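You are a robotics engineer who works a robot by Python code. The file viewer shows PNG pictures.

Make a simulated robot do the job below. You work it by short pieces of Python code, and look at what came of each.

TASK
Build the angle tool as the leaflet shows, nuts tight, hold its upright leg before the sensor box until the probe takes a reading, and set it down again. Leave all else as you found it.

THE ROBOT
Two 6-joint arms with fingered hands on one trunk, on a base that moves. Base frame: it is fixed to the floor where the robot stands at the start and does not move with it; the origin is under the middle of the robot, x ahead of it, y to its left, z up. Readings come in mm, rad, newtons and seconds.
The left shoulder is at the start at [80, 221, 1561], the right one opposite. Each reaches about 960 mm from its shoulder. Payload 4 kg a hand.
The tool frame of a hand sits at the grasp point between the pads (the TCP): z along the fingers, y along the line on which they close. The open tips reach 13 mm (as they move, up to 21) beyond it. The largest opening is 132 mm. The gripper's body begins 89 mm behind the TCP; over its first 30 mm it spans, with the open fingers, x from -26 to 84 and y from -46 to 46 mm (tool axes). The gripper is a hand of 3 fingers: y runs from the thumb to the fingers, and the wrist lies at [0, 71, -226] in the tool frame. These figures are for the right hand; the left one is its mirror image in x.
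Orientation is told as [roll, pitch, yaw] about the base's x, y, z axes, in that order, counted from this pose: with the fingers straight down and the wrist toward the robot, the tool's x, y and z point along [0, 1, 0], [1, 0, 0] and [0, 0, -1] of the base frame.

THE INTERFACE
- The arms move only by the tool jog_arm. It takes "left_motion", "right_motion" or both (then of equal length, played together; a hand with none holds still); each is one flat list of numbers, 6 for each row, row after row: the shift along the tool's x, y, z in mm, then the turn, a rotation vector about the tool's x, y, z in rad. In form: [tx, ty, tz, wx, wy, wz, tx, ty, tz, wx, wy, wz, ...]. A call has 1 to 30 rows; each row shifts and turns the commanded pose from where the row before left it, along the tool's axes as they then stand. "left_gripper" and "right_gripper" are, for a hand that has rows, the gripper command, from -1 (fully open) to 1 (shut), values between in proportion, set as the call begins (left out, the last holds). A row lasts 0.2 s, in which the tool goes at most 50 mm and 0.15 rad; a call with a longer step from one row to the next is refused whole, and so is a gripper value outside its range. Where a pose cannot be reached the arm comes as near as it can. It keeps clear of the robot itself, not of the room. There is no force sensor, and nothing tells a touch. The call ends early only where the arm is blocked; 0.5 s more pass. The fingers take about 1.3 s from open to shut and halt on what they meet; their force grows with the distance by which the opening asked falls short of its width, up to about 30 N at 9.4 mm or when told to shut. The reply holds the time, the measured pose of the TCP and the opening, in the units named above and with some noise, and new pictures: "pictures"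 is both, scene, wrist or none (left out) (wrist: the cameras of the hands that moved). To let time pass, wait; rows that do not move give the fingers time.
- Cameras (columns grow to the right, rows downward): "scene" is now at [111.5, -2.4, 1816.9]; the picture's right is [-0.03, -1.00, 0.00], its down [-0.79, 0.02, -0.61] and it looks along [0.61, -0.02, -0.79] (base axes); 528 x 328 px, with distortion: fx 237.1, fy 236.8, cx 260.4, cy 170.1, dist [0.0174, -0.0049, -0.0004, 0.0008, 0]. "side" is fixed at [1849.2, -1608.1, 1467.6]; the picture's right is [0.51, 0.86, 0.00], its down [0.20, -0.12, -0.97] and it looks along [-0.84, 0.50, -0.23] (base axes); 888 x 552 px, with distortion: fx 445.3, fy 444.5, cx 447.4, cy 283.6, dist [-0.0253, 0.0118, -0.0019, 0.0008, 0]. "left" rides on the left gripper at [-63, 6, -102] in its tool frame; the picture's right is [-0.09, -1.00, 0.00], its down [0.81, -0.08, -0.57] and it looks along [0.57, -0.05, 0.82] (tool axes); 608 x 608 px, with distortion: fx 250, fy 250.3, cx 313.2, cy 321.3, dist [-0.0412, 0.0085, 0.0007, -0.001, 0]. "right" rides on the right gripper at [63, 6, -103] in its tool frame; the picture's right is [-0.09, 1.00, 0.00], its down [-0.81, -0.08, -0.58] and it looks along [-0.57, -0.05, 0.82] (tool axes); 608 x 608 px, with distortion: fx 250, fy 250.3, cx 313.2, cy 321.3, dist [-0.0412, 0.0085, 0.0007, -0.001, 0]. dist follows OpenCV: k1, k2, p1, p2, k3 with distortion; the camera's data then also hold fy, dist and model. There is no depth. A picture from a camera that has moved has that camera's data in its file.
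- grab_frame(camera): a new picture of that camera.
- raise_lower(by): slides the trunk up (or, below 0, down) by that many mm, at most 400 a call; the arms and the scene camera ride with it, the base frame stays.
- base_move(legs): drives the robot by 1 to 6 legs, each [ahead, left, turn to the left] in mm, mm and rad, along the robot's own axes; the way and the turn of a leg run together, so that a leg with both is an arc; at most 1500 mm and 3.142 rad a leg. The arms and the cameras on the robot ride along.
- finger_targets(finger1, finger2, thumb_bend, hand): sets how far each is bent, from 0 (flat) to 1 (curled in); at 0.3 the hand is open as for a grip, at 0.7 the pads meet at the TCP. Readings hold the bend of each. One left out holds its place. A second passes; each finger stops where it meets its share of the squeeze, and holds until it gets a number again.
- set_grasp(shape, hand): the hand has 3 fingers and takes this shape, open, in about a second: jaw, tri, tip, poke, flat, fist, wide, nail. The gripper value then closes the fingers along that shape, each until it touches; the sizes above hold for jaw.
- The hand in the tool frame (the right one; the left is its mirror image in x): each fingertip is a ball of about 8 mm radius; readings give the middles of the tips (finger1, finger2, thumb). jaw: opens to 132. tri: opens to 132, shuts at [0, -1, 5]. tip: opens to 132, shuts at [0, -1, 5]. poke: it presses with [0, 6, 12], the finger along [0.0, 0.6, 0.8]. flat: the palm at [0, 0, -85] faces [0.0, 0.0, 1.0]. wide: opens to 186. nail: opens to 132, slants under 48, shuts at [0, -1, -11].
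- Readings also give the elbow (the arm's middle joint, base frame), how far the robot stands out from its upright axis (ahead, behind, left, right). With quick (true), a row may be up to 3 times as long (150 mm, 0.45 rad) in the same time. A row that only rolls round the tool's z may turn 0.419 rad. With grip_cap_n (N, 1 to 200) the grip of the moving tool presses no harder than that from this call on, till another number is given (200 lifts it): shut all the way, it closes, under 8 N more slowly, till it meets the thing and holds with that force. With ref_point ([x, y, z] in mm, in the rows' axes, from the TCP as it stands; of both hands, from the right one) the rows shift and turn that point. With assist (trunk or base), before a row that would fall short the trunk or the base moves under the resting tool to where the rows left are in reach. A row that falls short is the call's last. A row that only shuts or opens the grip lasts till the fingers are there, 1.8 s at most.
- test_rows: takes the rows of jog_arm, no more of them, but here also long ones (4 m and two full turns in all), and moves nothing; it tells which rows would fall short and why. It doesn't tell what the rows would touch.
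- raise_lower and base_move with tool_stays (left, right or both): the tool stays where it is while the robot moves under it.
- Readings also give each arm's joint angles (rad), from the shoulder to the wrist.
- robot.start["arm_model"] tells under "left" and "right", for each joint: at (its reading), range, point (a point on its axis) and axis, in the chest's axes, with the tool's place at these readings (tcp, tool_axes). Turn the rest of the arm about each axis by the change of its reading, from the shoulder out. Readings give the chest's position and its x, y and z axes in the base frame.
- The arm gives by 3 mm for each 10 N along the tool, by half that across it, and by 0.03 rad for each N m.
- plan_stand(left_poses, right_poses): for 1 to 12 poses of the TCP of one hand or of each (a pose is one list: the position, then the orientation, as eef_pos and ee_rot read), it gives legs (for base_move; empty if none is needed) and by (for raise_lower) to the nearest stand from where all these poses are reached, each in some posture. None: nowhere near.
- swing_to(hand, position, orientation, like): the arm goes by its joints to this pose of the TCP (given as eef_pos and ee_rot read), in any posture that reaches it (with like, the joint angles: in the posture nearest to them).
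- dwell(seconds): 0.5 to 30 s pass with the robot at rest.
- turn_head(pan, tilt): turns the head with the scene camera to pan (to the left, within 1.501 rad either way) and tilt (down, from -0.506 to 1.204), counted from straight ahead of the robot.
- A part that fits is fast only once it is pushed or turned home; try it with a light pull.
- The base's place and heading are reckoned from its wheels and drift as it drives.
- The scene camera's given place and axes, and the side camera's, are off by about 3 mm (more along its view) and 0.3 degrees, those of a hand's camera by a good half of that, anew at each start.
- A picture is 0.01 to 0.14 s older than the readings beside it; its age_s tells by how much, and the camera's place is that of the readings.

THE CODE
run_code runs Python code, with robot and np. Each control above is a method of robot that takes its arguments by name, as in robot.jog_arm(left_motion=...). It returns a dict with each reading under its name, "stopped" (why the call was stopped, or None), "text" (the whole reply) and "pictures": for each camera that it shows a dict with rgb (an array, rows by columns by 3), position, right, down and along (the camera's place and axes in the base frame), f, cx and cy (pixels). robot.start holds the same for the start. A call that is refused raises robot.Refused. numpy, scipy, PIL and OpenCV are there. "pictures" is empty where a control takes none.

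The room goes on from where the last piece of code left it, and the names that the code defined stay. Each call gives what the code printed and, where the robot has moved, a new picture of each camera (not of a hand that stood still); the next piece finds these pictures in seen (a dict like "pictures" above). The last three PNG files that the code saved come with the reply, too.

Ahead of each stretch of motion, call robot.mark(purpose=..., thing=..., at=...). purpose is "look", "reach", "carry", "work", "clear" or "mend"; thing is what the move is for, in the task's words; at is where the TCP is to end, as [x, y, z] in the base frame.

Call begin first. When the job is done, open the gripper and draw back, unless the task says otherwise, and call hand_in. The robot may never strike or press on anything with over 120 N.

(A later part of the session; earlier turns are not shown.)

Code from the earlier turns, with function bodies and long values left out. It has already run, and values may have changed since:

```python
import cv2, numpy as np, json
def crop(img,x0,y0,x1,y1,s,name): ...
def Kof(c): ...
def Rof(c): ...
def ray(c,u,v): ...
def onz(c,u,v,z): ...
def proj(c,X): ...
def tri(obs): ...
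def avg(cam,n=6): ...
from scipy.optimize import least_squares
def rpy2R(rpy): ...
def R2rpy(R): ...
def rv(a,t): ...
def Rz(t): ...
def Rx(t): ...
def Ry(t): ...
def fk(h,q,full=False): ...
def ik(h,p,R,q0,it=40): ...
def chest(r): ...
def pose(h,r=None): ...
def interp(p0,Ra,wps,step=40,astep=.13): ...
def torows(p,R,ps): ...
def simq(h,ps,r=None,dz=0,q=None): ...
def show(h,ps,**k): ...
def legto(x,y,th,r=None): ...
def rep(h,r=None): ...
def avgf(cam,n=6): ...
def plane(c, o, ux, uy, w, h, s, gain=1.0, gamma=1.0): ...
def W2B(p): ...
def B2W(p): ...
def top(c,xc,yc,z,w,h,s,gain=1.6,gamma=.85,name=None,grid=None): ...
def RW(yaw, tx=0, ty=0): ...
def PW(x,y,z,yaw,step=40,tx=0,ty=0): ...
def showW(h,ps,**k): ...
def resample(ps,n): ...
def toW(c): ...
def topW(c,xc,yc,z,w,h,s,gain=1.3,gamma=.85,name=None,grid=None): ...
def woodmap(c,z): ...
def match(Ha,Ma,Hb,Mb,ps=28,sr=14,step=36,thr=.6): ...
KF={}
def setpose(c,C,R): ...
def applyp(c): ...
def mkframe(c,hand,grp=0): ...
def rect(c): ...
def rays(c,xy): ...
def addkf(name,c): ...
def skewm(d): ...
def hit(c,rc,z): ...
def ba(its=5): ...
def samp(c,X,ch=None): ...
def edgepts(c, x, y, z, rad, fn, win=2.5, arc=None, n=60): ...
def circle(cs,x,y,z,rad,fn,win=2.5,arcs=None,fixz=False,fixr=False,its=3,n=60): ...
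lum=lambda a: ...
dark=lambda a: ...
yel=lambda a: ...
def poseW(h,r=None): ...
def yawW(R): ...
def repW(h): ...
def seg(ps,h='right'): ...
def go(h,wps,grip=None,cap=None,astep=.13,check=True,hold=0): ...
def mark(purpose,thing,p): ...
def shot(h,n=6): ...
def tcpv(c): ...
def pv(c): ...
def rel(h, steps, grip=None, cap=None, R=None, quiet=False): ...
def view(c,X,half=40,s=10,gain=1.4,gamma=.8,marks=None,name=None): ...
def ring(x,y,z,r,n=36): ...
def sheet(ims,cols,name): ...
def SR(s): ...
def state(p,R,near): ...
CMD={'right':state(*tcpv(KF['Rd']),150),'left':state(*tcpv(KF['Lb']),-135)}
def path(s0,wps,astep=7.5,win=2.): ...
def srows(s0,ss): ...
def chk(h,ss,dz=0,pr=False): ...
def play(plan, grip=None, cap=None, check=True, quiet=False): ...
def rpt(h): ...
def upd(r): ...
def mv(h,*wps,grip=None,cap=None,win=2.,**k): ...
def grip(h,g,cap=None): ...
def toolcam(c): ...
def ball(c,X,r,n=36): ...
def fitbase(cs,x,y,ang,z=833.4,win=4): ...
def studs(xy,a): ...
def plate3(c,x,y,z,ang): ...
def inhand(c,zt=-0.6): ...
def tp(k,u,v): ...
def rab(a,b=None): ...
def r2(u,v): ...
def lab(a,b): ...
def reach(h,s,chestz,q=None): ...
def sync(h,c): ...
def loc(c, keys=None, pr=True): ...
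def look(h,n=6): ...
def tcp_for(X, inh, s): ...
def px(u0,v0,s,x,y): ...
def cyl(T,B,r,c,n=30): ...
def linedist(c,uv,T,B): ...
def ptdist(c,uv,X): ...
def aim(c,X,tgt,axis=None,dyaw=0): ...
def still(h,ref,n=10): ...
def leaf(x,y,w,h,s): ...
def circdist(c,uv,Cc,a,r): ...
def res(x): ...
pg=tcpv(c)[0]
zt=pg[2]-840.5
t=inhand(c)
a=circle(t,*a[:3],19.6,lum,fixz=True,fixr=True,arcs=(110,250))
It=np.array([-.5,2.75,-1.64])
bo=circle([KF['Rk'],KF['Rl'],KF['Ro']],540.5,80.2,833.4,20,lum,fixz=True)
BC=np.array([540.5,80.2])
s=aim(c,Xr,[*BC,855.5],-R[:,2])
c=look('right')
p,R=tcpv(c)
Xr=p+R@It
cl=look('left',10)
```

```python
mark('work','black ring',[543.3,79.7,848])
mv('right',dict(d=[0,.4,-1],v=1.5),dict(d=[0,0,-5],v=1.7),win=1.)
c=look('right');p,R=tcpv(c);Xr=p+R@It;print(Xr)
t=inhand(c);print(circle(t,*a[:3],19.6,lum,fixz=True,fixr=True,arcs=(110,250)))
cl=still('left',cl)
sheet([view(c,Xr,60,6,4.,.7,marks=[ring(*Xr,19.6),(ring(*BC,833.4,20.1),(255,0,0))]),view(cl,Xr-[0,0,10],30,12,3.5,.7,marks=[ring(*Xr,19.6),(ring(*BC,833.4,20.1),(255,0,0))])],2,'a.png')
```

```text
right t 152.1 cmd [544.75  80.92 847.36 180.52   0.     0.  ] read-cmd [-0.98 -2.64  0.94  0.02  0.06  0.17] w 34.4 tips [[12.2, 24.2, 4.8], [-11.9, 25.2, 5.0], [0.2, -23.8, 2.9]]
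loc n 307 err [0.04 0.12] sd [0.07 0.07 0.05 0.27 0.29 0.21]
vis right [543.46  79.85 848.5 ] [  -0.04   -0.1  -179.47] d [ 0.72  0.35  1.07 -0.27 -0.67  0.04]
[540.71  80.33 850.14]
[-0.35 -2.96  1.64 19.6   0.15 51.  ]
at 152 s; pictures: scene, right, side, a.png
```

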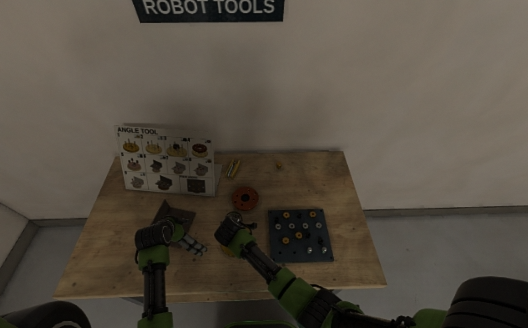

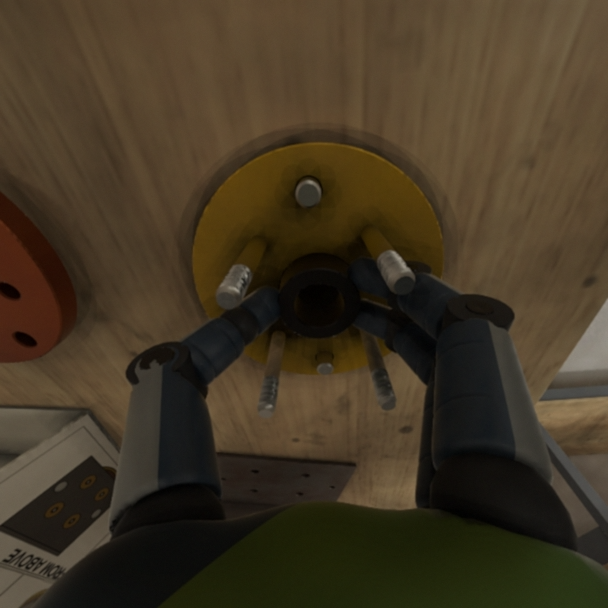

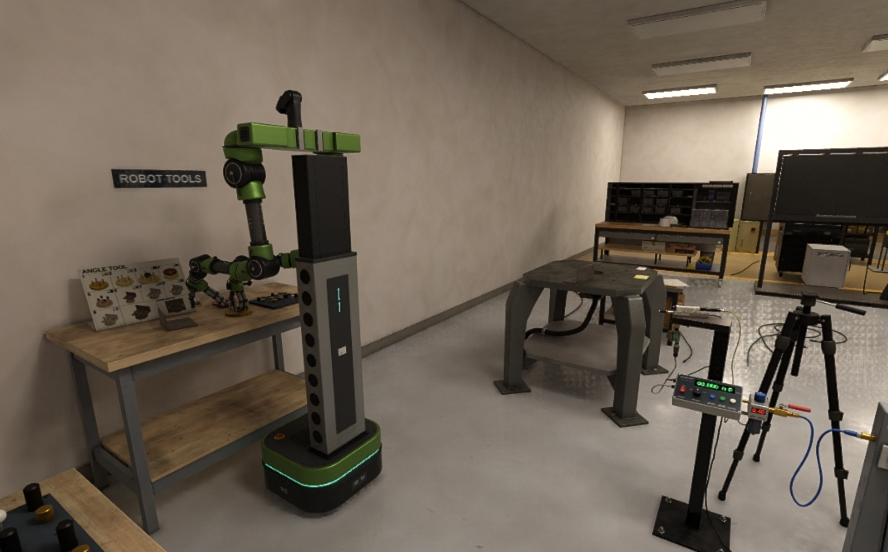

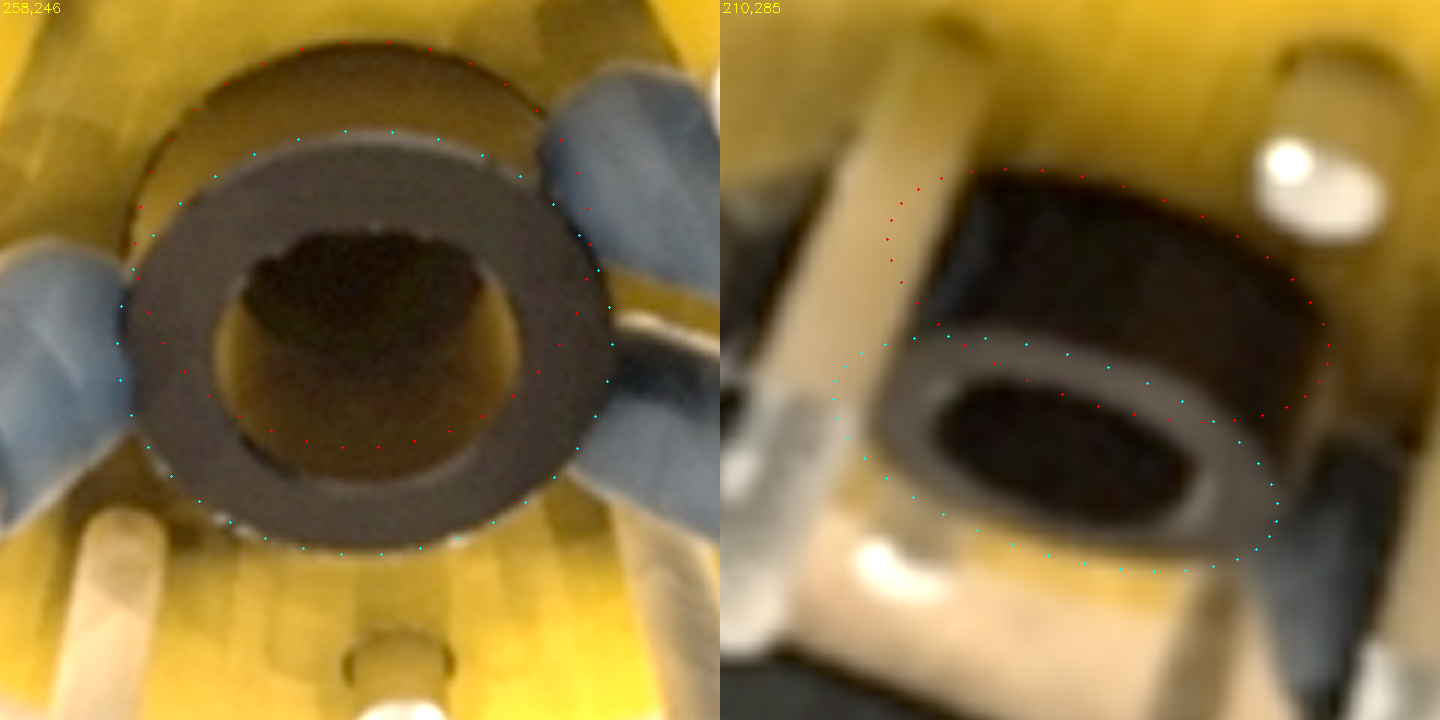

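```python
sync('right',c);CMD['right'][2]-=1
play({'right':[CMD['right']+[0,0,1.2,0,0,0]]},{'right':0.35},check=False)
mv('right',dict(d=[0,0,21],v=12))
c=look('right');cl=still('left',cl)
print(circle([c,cl],*BC,846,12,lum))
sheet([view(c,np.r_[BC,845.6],60,6,4.,.7,marks=[ring(*BC,845.6,19.6),(ring(*BC,833.4,20.1),(255,0,0))]),view(cl,np.r_[BC,840],30,12,3.5,.7,marks=[ring(*BC,845.6,19.6),(ring(*BC,833.4,20.1),(255,0,0))])],2,'a.png')
```

```text
right t 153.0 cmd [543.46  79.85 848.7  180.53   0.04   0.1 ] read-cmd [ 2.14  0.74 -1.3   0.    0.02  0.07] w 40.9 tips [[11.8, 26.6, 4.2], [-11.2, 27.5, 4.3], [0.4, -26.4, 3.7]]
right t 154.3 cmd [543.46  79.85 869.7  180.53   0.04   0.1 ] read-cmd [ 1.31 -0.17 -4.   -0.11  0.14  0.13] w 43.0 tips [[12.4, 29.0, 5.6], [-11.8, 28.5, 5.4], [0.2, -30.3, 3.7]]
loc n 354 err [0.04 0.12] sd [0.08 0.07 0.05 0.28 0.34 0.19]
vis right [544.29  79.95 867.4 ] [  -0.05   -0.19 -179.47] d [-0.38  0.98  0.87  2.36  0.04  0.54]
[541.04  80.03 844.76  12.07   0.28 110.  ]
at 154 s; pictures: scene, right, side, a.png
```

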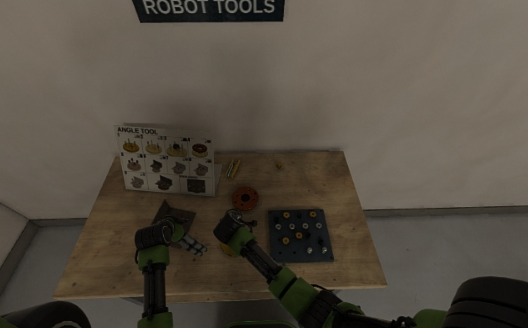

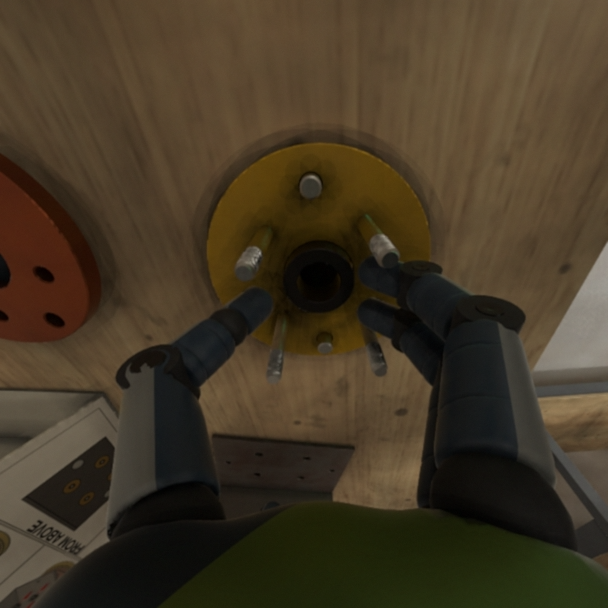

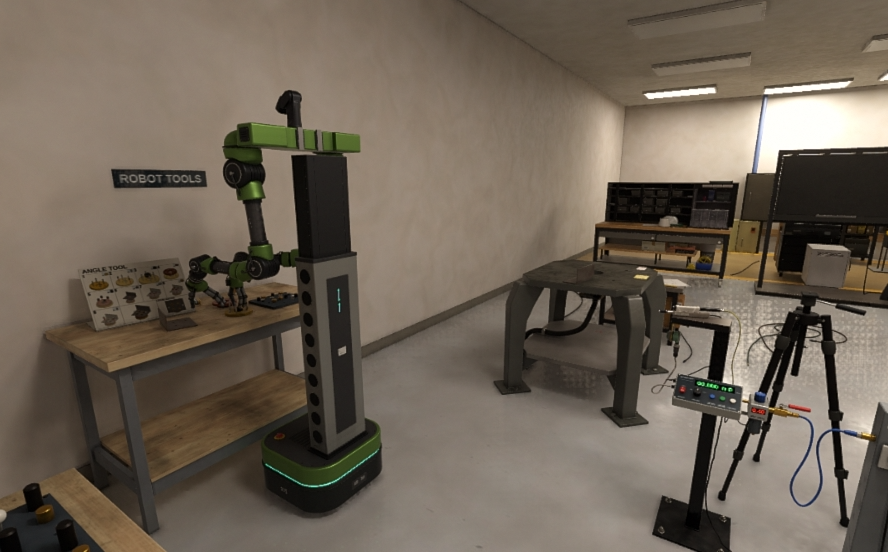

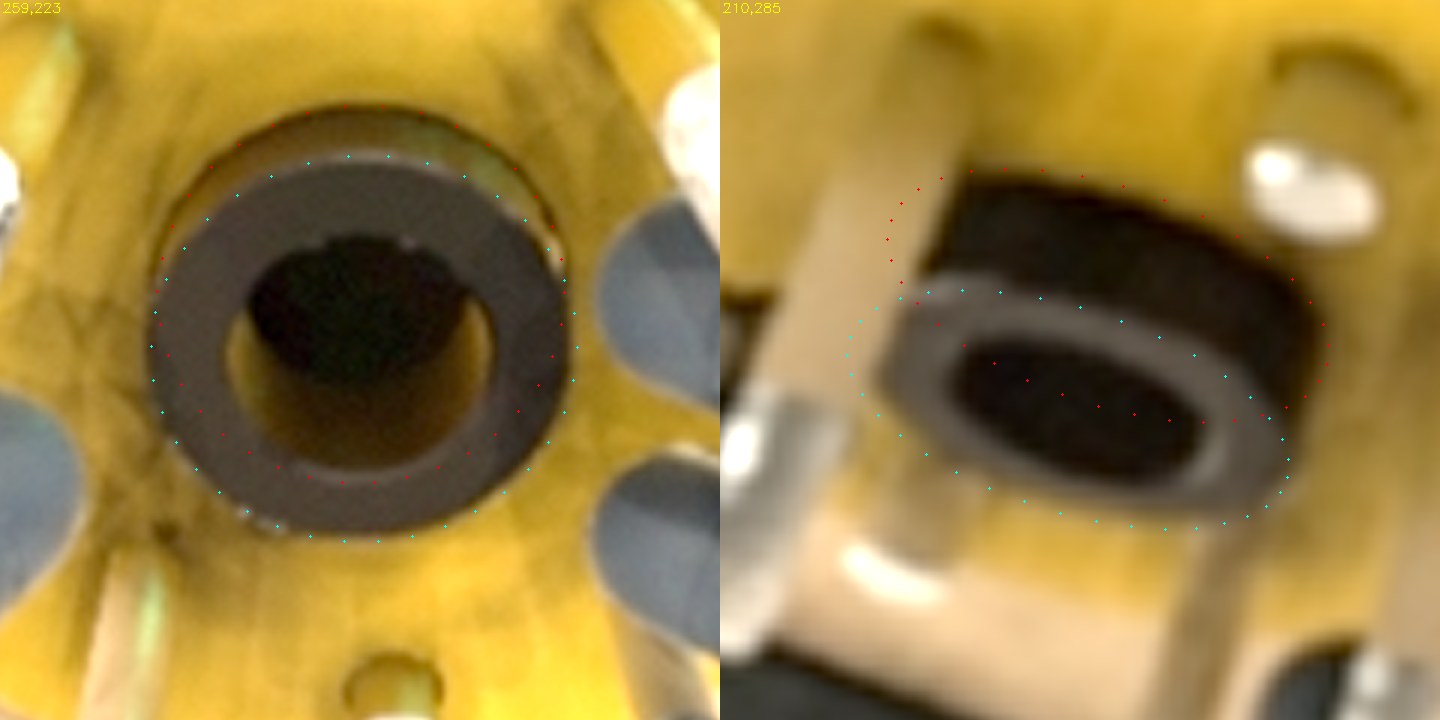

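```python
mark('reach','red disc',[726,44,846])
mv('right',dict(z=912,v=25),dict(p=[600,70,915,182]))if False else None
pl=path(CMD['right'],[dict(z=910,v=25),dict(p=[640,62,915,183]),dict(p=[726,44,890,185])])
play({'right':pl[:3]},quiet=True) if False else None
mv('right',dict(z=912,v=25),dict(p=[640,62,915,183]),dict(p=[726,44,890,185]),grip=-1)
c=look('right',8);addkf('Rq',c);ba(3);pv(c)
topW(c,726,44,848,150,150,6,name='a.png',grid=10,gain=2)
```

```text
right t 156.6 cmd [726.    44.   890.   185.     0.04   0.1 ] read-cmd [ 2.92 -0.19 -4.5  -0.05  0.02  0.54] w 130.3 tips [[11.8, 73.8, 5.2], [-12.0, 73.9, 4.9], [-0.3, -76.2, 4.0]]
loc n 350 err [0.04 0.13] sd [0.07 0.1  0.07 0.38 0.25 0.23]
vis right [726.68  43.16 885.6 ] [  -0.03   -0.51 -175.01] d [-0.42 -0.07  0.92 -0.19 -1.13 -0.5 ]
z 820.35 +- 0.98 med err [0.04, 0.09] n 4850
left [-0.72 -1.03  0.1  -0.46  0.03 -3.62] [0.63 0.82 0.81 1.09 1.18 1.17]
right [-0.15  1.19 -0.08 -0.51  0.04  0.53] [0.39 0.66 0.81 0.59 0.74 0.87]
vis right [726.68  43.09 885.46] [  -0.03   -0.52 -175.01] d [-0.39 -0.15  0.78 -0.19 -0.87 -0.46]
at 157 s; pictures: scene, right, side, a.png
```

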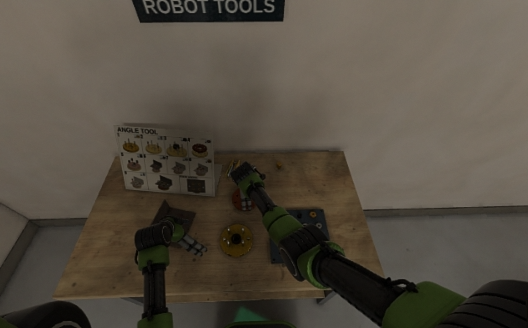

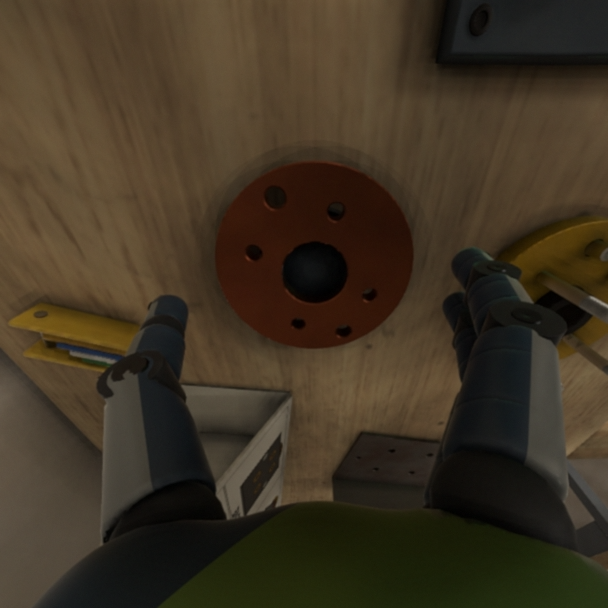

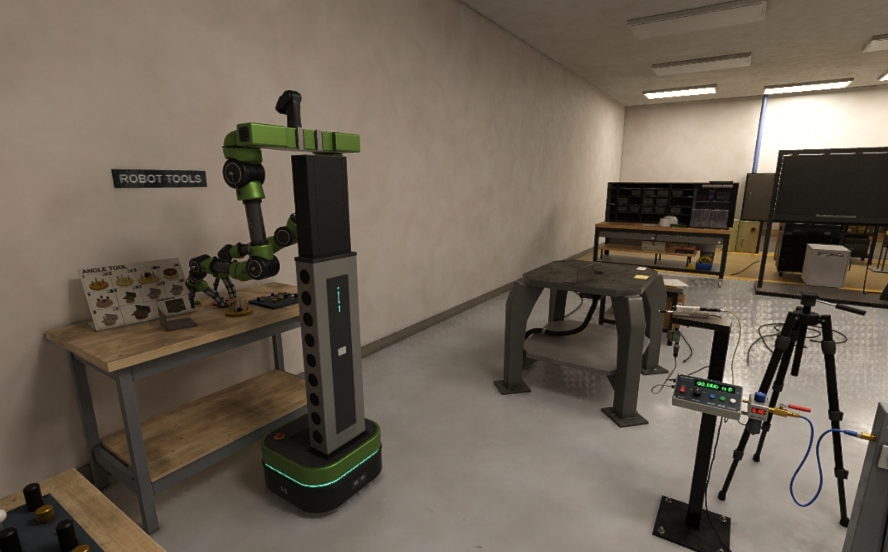

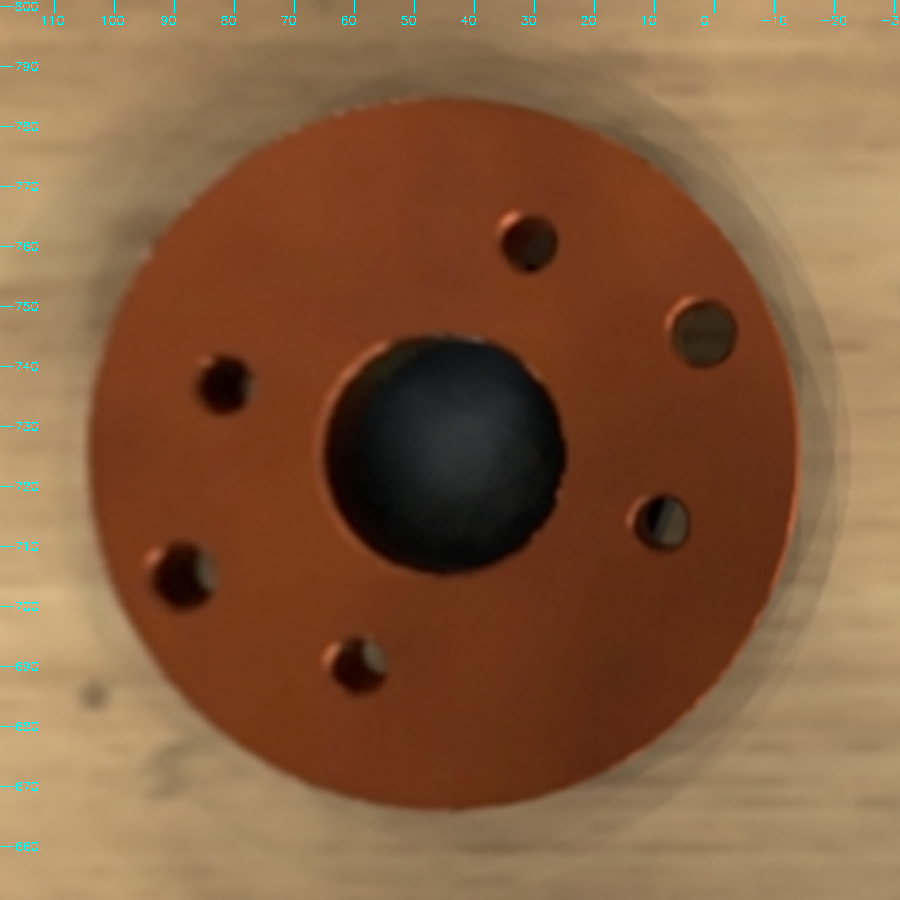

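```python
red=lambda a:(a[...,0]-a[...,1])
nred=lambda a:-(a[...,0]-1.5*a[...,1])
PAT=np.array([[0,48,5.3],[0,-48,5.3],[26,28,4.6],[26,-28,4.6],[-26,28,4.6],[-26,-28,4.6]])
def fitpat(c,x,y,z,ang,fn,pat=PAT,use=None,pr=True,win=2.):
    src=[];dst=[];w=[]
    for i,(a_,b_,r_) in enumerate(pat):
        if use is not None and i not in use: continue
        X=np.array([x,y,z])+Rz(np.radians(ang))@[a_,b_,0];o=circle(c,*X,r_,fn,fixz=True,win=win);src.append([a_,b_]);dst.append(o[:2])
        if pr: print(i,o)
    src=np.array(src);dst=np.array(dst)
    s=least_squares(lambda q:((src@Rz(np.radians(q[2]))[:2,:2].T)*q[3]+q[:2]-dst).ravel(),[x,y,ang,1],loss='soft_l1',f_scale=.3)
    print('pattern',s.x[:3],'scale %.4f'%s.x[3],'res',np.abs(s.fun).max().round(2));return s.x
rd=circle([c,KF['Rl'],KF['Lb'],KF['Le']],725.5,44.8,848,20.2,red);print(rd)
print(circle(c,*rd[:3],59.3,nred,fixz=True))
q=fitpat(c,*rd[:3],25,red)
```

```text
[725.26  45.25 847.38  19.85   0.2  231.  ]
[725.35  45.36 847.38  59.68   0.06  60.  ]
0 [704.83  88.68 847.38   5.27   0.12  60.  ]
1 [745.5    1.89 847.38   5.33   0.06  60.  ]
2 [736.8   81.75 847.38   4.48   0.09  60.  ]
3 [760.47  31.   847.38   4.51   0.1   60.  ]
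4 [689.99  59.36 847.38   4.41   0.07  60.  ]
5 [713.71   8.76 847.38   4.52   0.1   60.  ]
pattern [725.22  45.24  25.19] scale 0.9982 res 0.18
at 157 s; pictures: none, as the robot has not moved
```

```python
RD=np.array([725.25,45.25,847.4])
sync('right',c)
s=np.r_[0,0,0,185,0,0.];s[:3]=tcp_for(RD,[-.3,2.2,-2.4],s);print(s)
mv('right',dict(p=s+[0,0,20,0,0,0],v=16),dict(p=s,v=9),cap=200)
grip('right',-0.58)
c=look('right');p,R=tcpv(c);q=fitpat(c,*RD,25.2,red,pr=False);Ird=R.T@(np.r_[q[:2],RD[2]]-p);print(Ird)
mark('carry','red disc',[540,80,846])
mv('right',dict(d=[0,0,10],v=4))
c=look('right');p,R=tcpv(c);X=p+R@Ird;print(X);q=fitpat(c,*X,q[2],red,pr=False)
```

```text
[727.47  45.14 845.   185.     0.     0.  ]
right t 158.2 cmd [727.47  45.14 845.   185.     0.     0.  ] read-cmd [ 1.74  0.67  0.   -0.11  0.06  0.  ] w 130.3 tips [[11.8, 73.8, 5.2], [-12.0, 73.9, 4.9], [-0.3, -76.2, 4.0]]
right t 159.4 cmd [727.47  45.14 845.   185.     0.     0.  ] read-cmd [ 1.88  0.71  0.1  -0.11  0.05  0.12] w 116.6 tips [[11.6, 64.7, 5.6], [-12.1, 64.9, 5.6], [0.7, -64.4, 3.8]]
loc n 285 err [0.04 0.12] sd [0.09 0.08 0.06 0.33 0.36 0.25]
vis right [728.1   46.   845.96] [   0.09   -0.16 -175.03] d [ 1.18 -0.6  -0.73  0.11 -0.32  0.13]
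pattern [725.91  45.43  25.27] scale 0.9997 res 0.24
[ 0.38  2.23 -1.44]
right t 160.9 cmd [727.47  45.14 855.   185.     0.     0.  ] read-cmd [ 0.04  2.16  0.9   0.01 -0.09 -0.24] w 116.8 tips [[11.6, 64.7, 5.6], [-12.1, 64.9, 5.6], [0.7, -64.4, 3.8]]
loc n 302 err [0.03 0.11] sd [0.1  0.08 0.05 0.33 0.42 0.24]
vis right [728.06  46.55 855.85] [   0.16    0.3  -175.06] d [-0.32  0.21 -0.4  -0.51  0.39 -0.98]
[725.86  45.98 857.28]
pattern [725.86  45.83  25.33] scale 0.9966 res 0.36
at 161 s; pictures: scene, right, side
```

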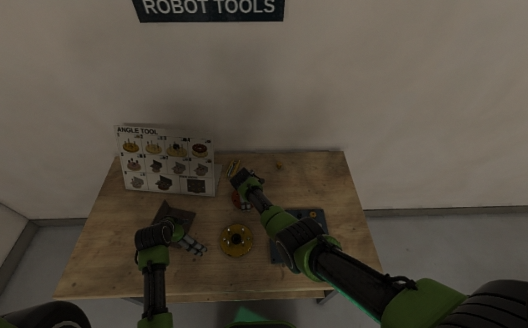

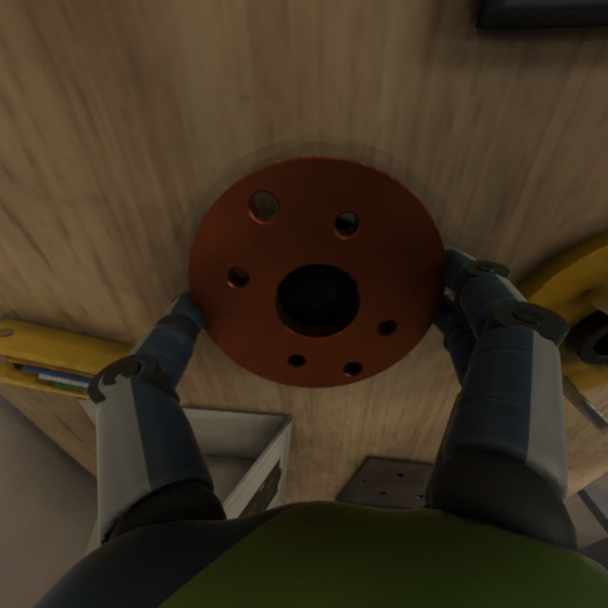

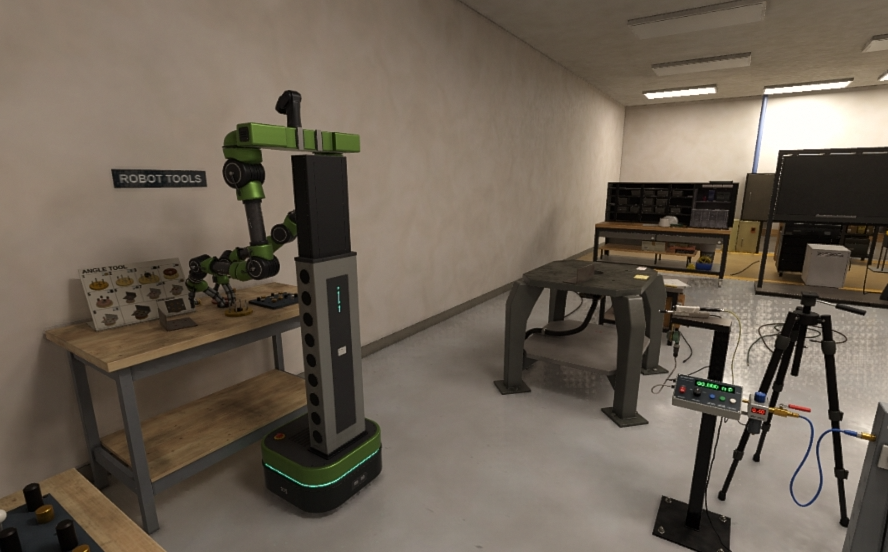

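```python
BC=np.array([540.55,80.25]);BA=0.62
X=np.r_[q[:2],X[2]];sync('right',c)
s=aim(c,X,[*BC,887.7+12+5],None,BA-q[2]);s[4:]=0;print(s)
mv('right',dict(d=[-4,1,48],v=18),dict(p=s+[0,0,6,0,0,0],v=30),dict(p=s,v=5))
c=look('right',8);p,R=tcpv(c);X=p+R@Ird;print(X);q=fitpat(c,*X,BA,red,pr=False)
cl=look('left',10)
SP=[x+[0,0,887.7] for x in studs(BC,BA)]
sheet([view(cl,np.r_[BC,880],60,6,2.5,marks=[ring(*x,2.8) for x in SP]+[(ring(*X,59.7,72),(255,0,0)),(ring(X[0],X[1],X[2]-12,59.7,72),(255,0,0))]),view(c,X,150,2.4*1,2.5) if False else view(c,X,120,3,2.5,marks=[ring(*x,2.8) for x in SP])],2,'a.png')
```

```text
[542.84  79.98 903.27 160.22   0.     0.  ]
right t 163.8 cmd [542.84  79.98 903.27 160.22   0.     0.  ] read-cmd [-0.76 -0.21  2.03  0.09  0.24 -0.02] w 116.7 tips [[11.6, 64.7, 5.6], [-12.1, 64.9, 5.6], [0.7, -64.4, 3.8]]
loc n 337 err [0.03 0.12] sd [0.06 0.08 0.06 0.28 0.21 0.17]
vis right [541.14  79.21 905.4 ] [ -0.21   0.03 160.26] d [ 1.1   0.05 -0.33  1.82  0.11  1.29]
[538.9   79.61 906.84]
pattern [538.97  79.49   0.58] scale 1.0004 res 0.65
loc n 628 err [0.03 0.08] sd [0.06 0.06 0.08 0.42 0.27 0.22]
vis left [535.42 235.03 904.09] [  24.39   -6.02 -147.48] d [-0.51 -0.22  0.41 -1.23  0.09 -0.85]
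at 164 s; pictures: scene, right, side, a.png
```

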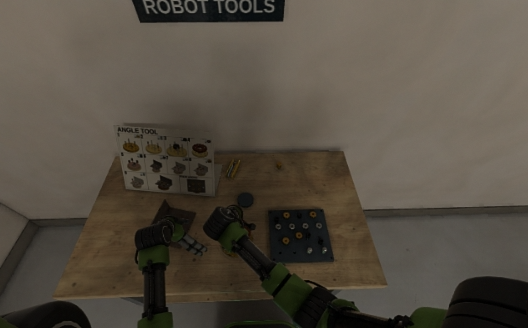

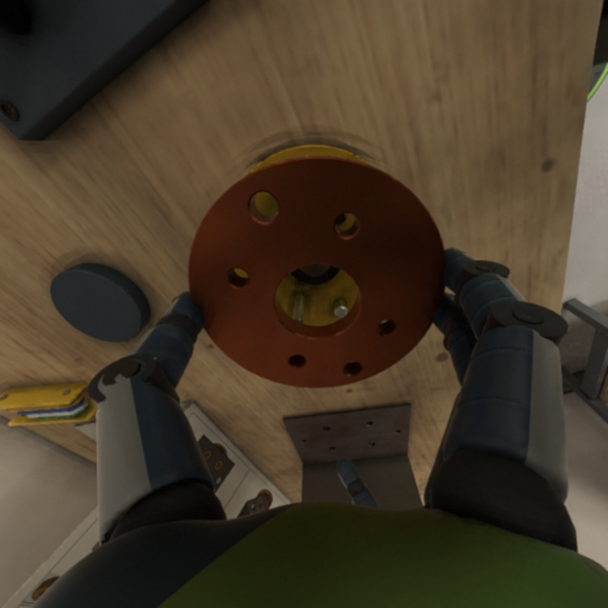

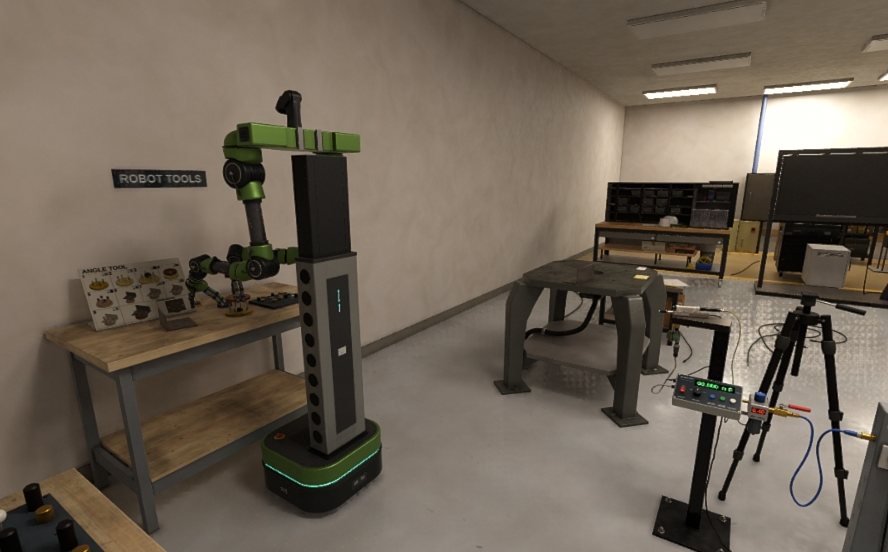

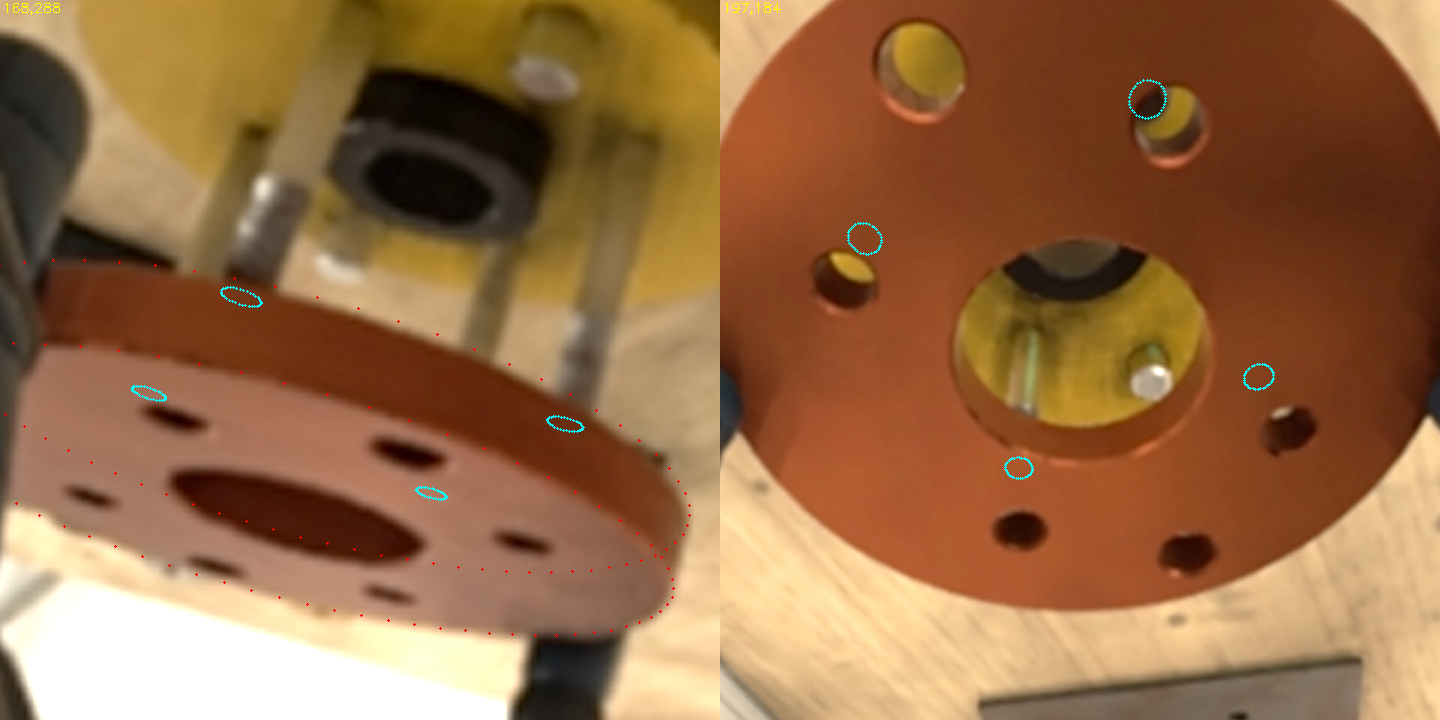

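```python
Ird=R.T@(np.r_[q[:2],X[2]]-p);Ard=q[2]-state(p,R,160)[3]
def err(c,I,tgt):
    p,R=tcpv(c);X=p+R@I;print('part',X,'off',X[:2]-tgt[:2]);return X
mv('right',dict(d=[BC[0]-q[0],BC[1]-q[1],-6.5],v=4),win=1.5)
c=look('right');X=err(c,Ird,BC)
```

```text
right t 165.0 cmd [544.42  80.74 896.77 160.22   0.     0.  ] read-cmd [-0.54  0.45  0.73  0.09  0.33  0.07] w 116.7 tips [[11.6, 64.7, 5.6], [-12.1, 64.9, 5.6], [0.7, -64.4, 3.8]]
loc n 360 err [0.03 0.11] sd [0.06 0.07 0.05 0.27 0.22 0.17]
vis right [543.43  80.59 898.61] [ -0.23  -0.01 160.27] d [-0.36 -1.11 -0.44  0.22 -0.09 -0.89]
part [541.27  80.87 900.04] off [0.72 0.62]
at 165 s; pictures: scene, right, side
```

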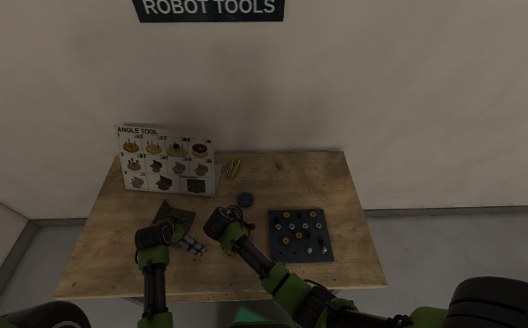

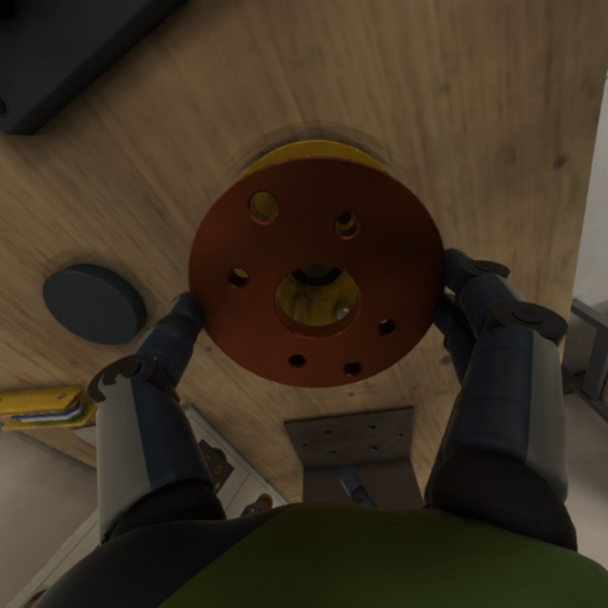

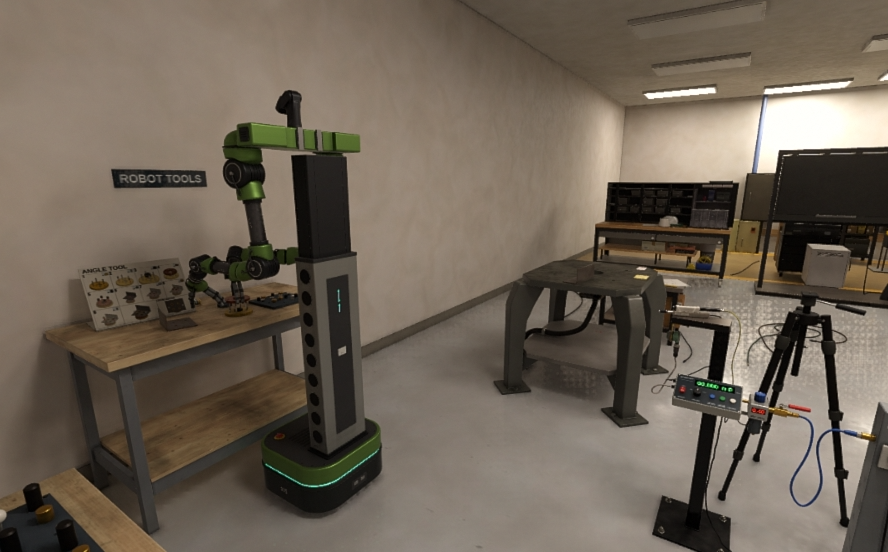

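```python
mark('work','red disc',[542.8,80,846])
mv('right',dict(d=[-.6,-.5,-1.5],v=2),dict(d=[0,0,-6],v=2.5),win=1.)
c=look('right');X=err(c,Ird,BC);q=fitpat(c,*X,BA,red,pr=False)
sheet([view(c,X,120,3,2.5,marks=[ring(*x,2.8) for x in SP])],1,'a.png')
```

```text
right t 166.3 cmd [543.82  80.24 889.27 160.22   0.     0.  ] read-cmd [-0.79 -0.41 -0.07  0.09  0.24 -0.02] w 116.7 tips [[11.6, 64.7, 5.6], [-12.1, 64.9, 5.6], [0.7, -64.4, 3.8]]
loc n 360 err [0.03 0.12] sd [0.06 0.07 0.05 0.28 0.24 0.17]
vis right [542.93  79.87 890.11] [ -0.22  -0.   160.28] d [ 0.3  -0.28 -0.23 -0.75  0.51  0.66]
part [540.77  80.15 891.55] off [ 0.22 -0.1 ]
pattern [540.74  80.25   0.65] scale 0.9999 res 0.4
at 166 s; pictures: scene, right, side, a.png
```

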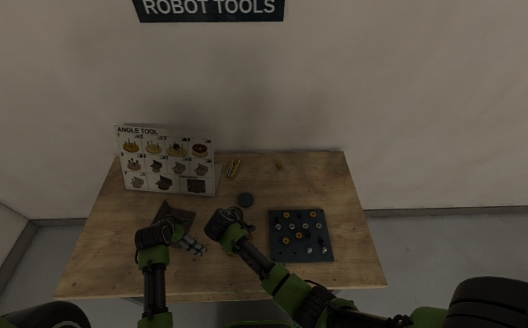

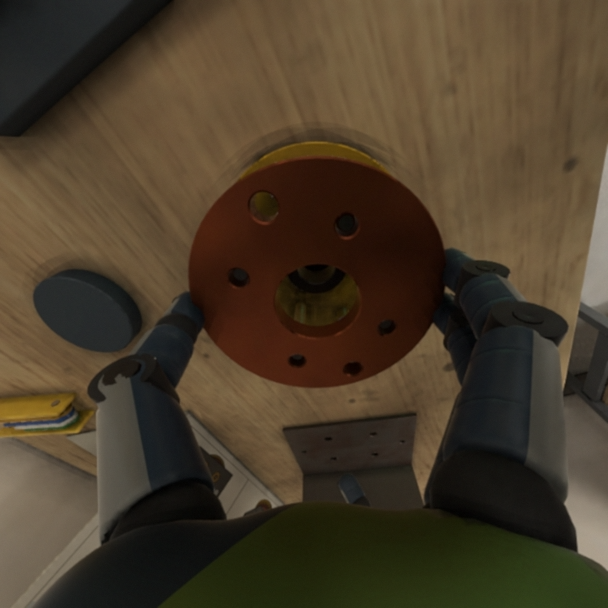

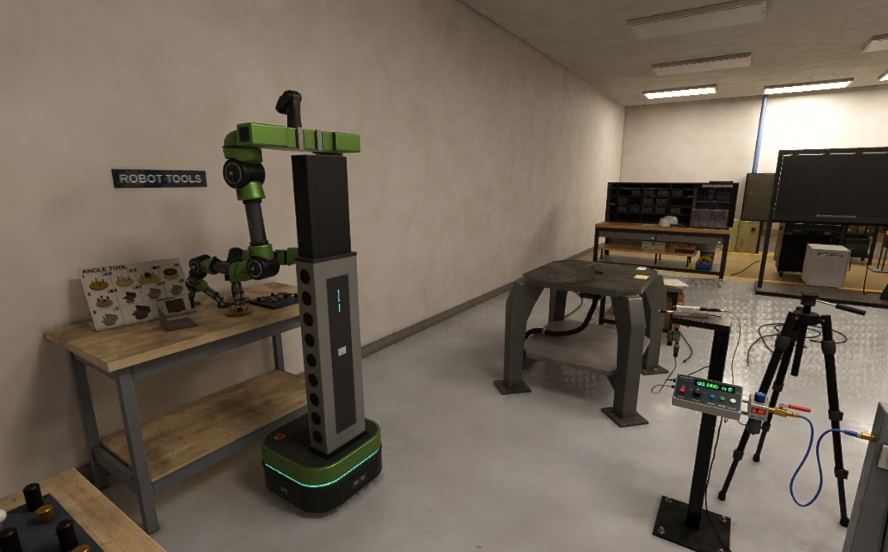

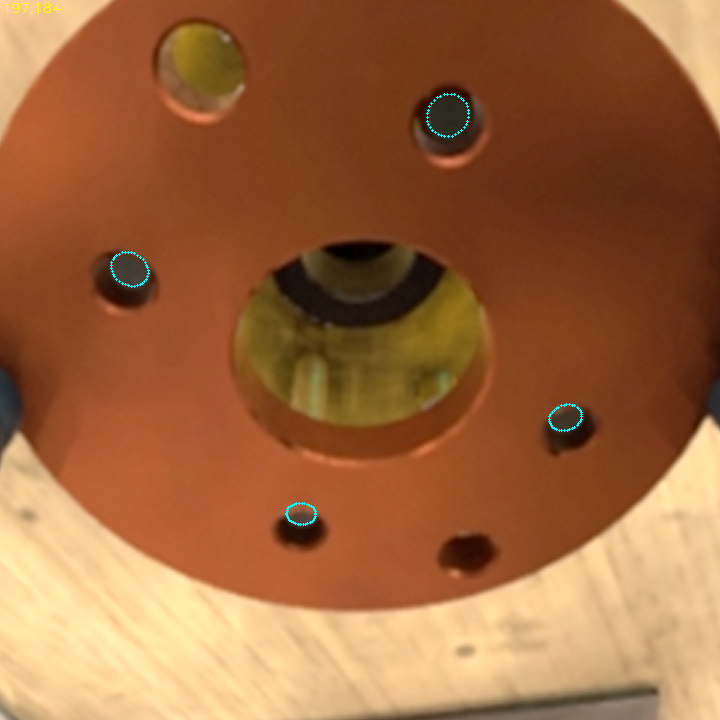

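```python
mv('right',dict(d=[0,0,-33],v=9))
c=look('right');X=err(c,Ird,BC);q=fitpat(c,*X,BA,red,use=[0,1],pr=False)
off=X[:2]-BC
mv('right',dict(d=[-off[0]*.7,-off[1]*.7,-1.5],v=2),dict(d=[0,0,-(X[2]-845.5)+1.5],v=2.5),win=1.)
c=look('right');X=err(c,Ird,BC)
cl=still('left',cl)
sheet([view(cl,np.r_[BC,850],60,6,2.5,marks=[ring(*x,2.8) for x in SP]+[(ring(*X,59.7,72),(255,0,0)),(ring(X[0],X[1],833.4,59.7,72),(255,255,0))]),view(c,X,120,3,2.5,marks=[ring(*x,2.8) for x in SP])],2,'a.png')
```

```text
right t 167.9 cmd [543.82  80.24 856.27 160.22   0.     0.  ] read-cmd [-1.01  1.08  0.63  0.09  0.29 -0.04] w 116.7 tips [[11.6, 64.7, 5.6], [-12.1, 64.9, 5.6], [0.7, -64.4, 3.8]]
loc n 412 err [0.03 0.1 ] sd [0.07 0.07 0.05 0.28 0.28 0.21]
vis right [542.51  80.47 857.74] [ -0.21   0.01 160.26] d [0.29 0.34 0.01 1.7  0.1  1.58]
part [540.35  80.75 859.17] off [-0.2  0.5]
pattern [540.14  80.83   0.68] scale 0.9998 res 0.0
right t 169.6 cmd [543.96  79.89 842.6  160.22   0.     0.  ] read-cmd [0.23 1.25 2.8  0.09 0.51 0.06] w 116.3 tips [[11.6, 64.7, 5.6], [-12.1, 64.9, 5.6], [0.7, -64.4, 3.8]]
loc n 382 err [0.03 0.09] sd [0.06 0.07 0.05 0.27 0.24 0.21]
vis right [543.3   80.39 846.51] [ -0.31  -0.19 160.26] d [ 0.44 -0.67 -0.1  -0.99 -1.29 -0.47]
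part [541.14  80.66 847.96] off [0.59 0.41]
at 170 s; pictures: scene, right, side, a.png
```

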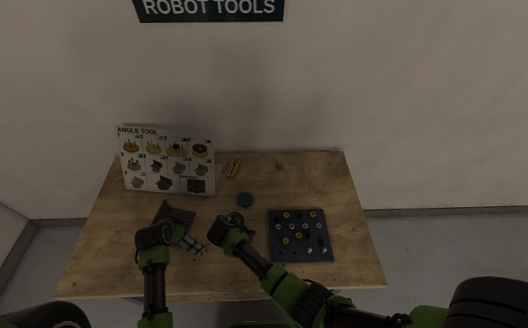

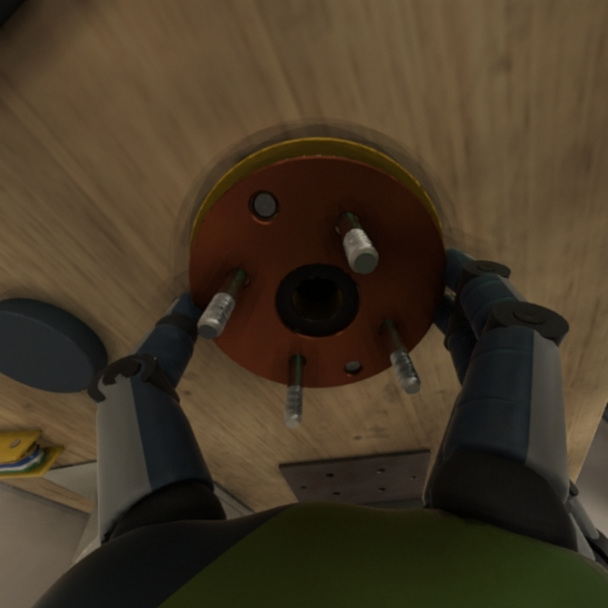

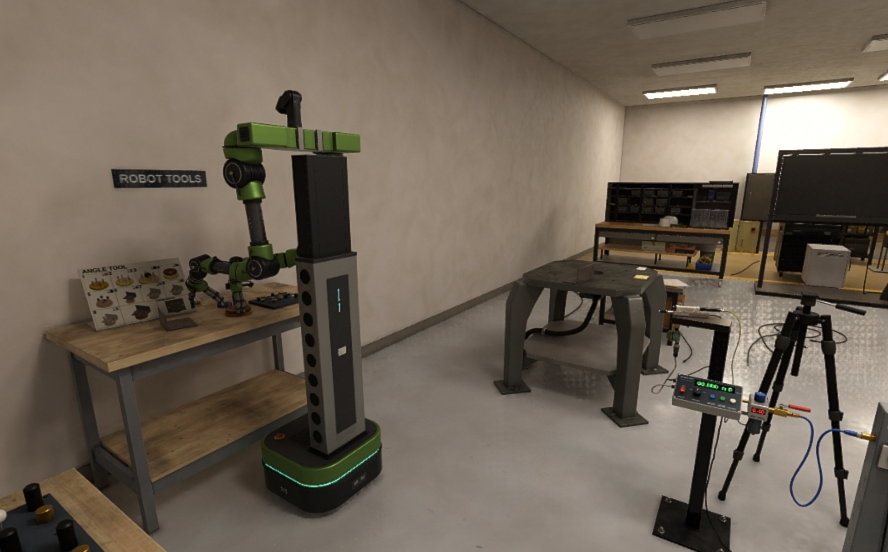

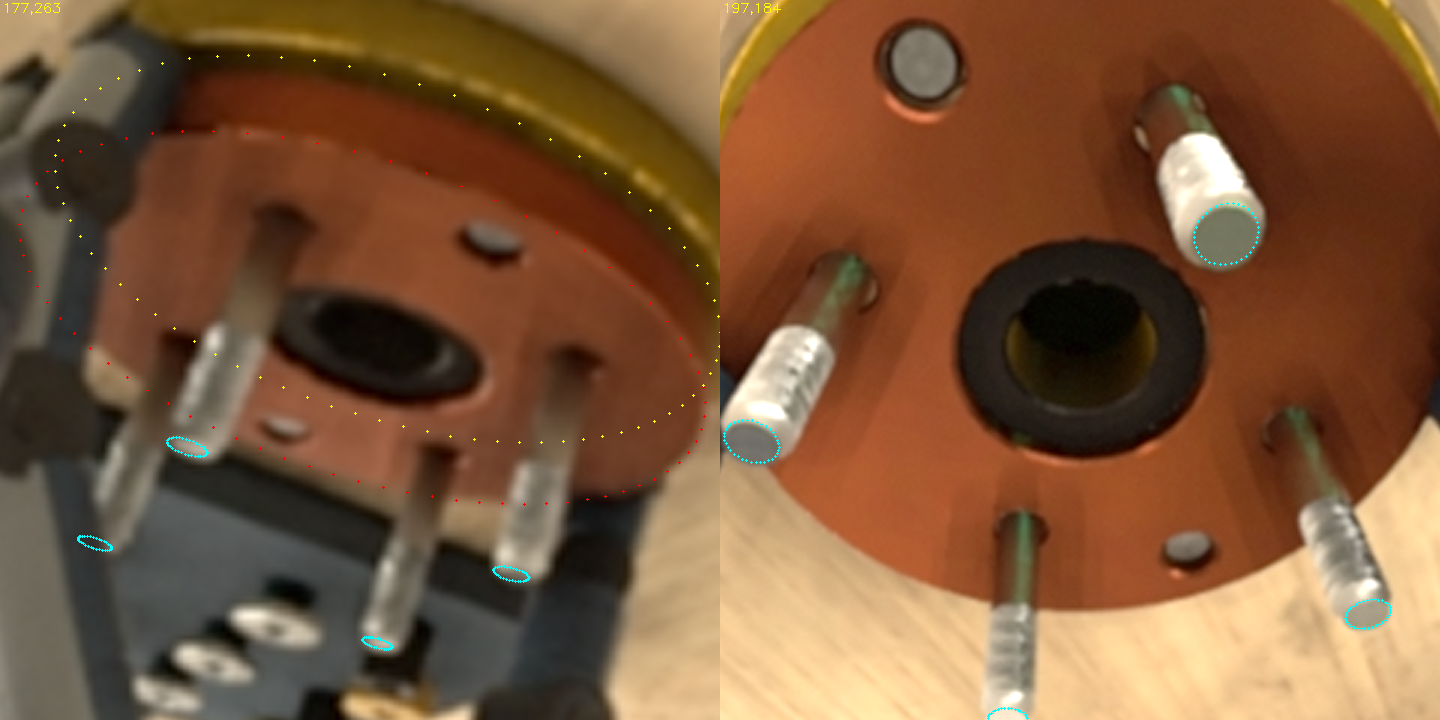

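```python
mark('clear','red disc',[543,80,915])
sync('right',c);CMD['right'][2]-=2.5
play({'right':[CMD['right']+[0,0,2.5,0,0,0]]},{'right':-1},check=False)
mv('right',dict(z=912,v=24))
c=look('right',8);cl=still('left',cl);addkf('Rr',c)
print(circle([c,cl],*BC,845,20.1,red),circle([c,cl],*BC,845,12,lum))
q=fitpat(c,*BC,845,BA,red,use=[0,1]);print(circle(c,*BC,833.4,64.65,yel,fixz=True,fixr=True))
sheet([view(cl,np.r_[BC,850],60,6,2.5,marks=[ring(*x,2.8) for x in SP]+[(ring(*BC,845,59.7,72),(255,0,0)),(ring(*BC,833.4,59.7,72),(255,255,0))]),view(c,np.r_[BC,860],90,4,2.5,marks=[ring(*x,2.8) for x in SP])],2,'a.png')
```

```text
right t 170.4 cmd [543.3   80.39 846.51 160.26   0.35   0.08] read-cmd [ 0.84  0.66 -1.61 -0.06 -0.03 -0.01] w 126.5 tips [[12.1, 70.7, 6.2], [-12.4, 71.3, 6.2], [0.2, -69.0, 5.1]]
right t 172.0 cmd [543.3   80.39 912.   160.26   0.35   0.08] read-cmd [ 0.43 -0.94 -0.1  -0.    0.01 -0.08] w 132.2 tips [[12.1, 74.2, 5.0], [-12.2, 74.3, 5.5], [0.3, -75.4, 6.0]]
loc n 603 err [0.03 0.1 ] sd [0.05 0.07 0.05 0.26 0.19 0.15]
vis right [542.53  78.78 912.42] [ -0.26   0.02 160.27] d [ 1.37  0.12 -0.47  3.1  -0.1   1.85]
[541.22  80.42 845.46  20.08   0.13 115.  ] [541.09  80.02 844.55  11.97   0.29 110.  ]
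0 [540.51 128.86 845.     5.36   0.07  60.  ]
1 [541.9   32.46 845.     5.39   0.06  60.  ]
pattern [541.2   80.66   0.83] scale 1.0043 res 0.0
[540.45  79.83 833.4   64.65   0.19  40.  ]
at 172 s; pictures: scene, right, side, a.png
```

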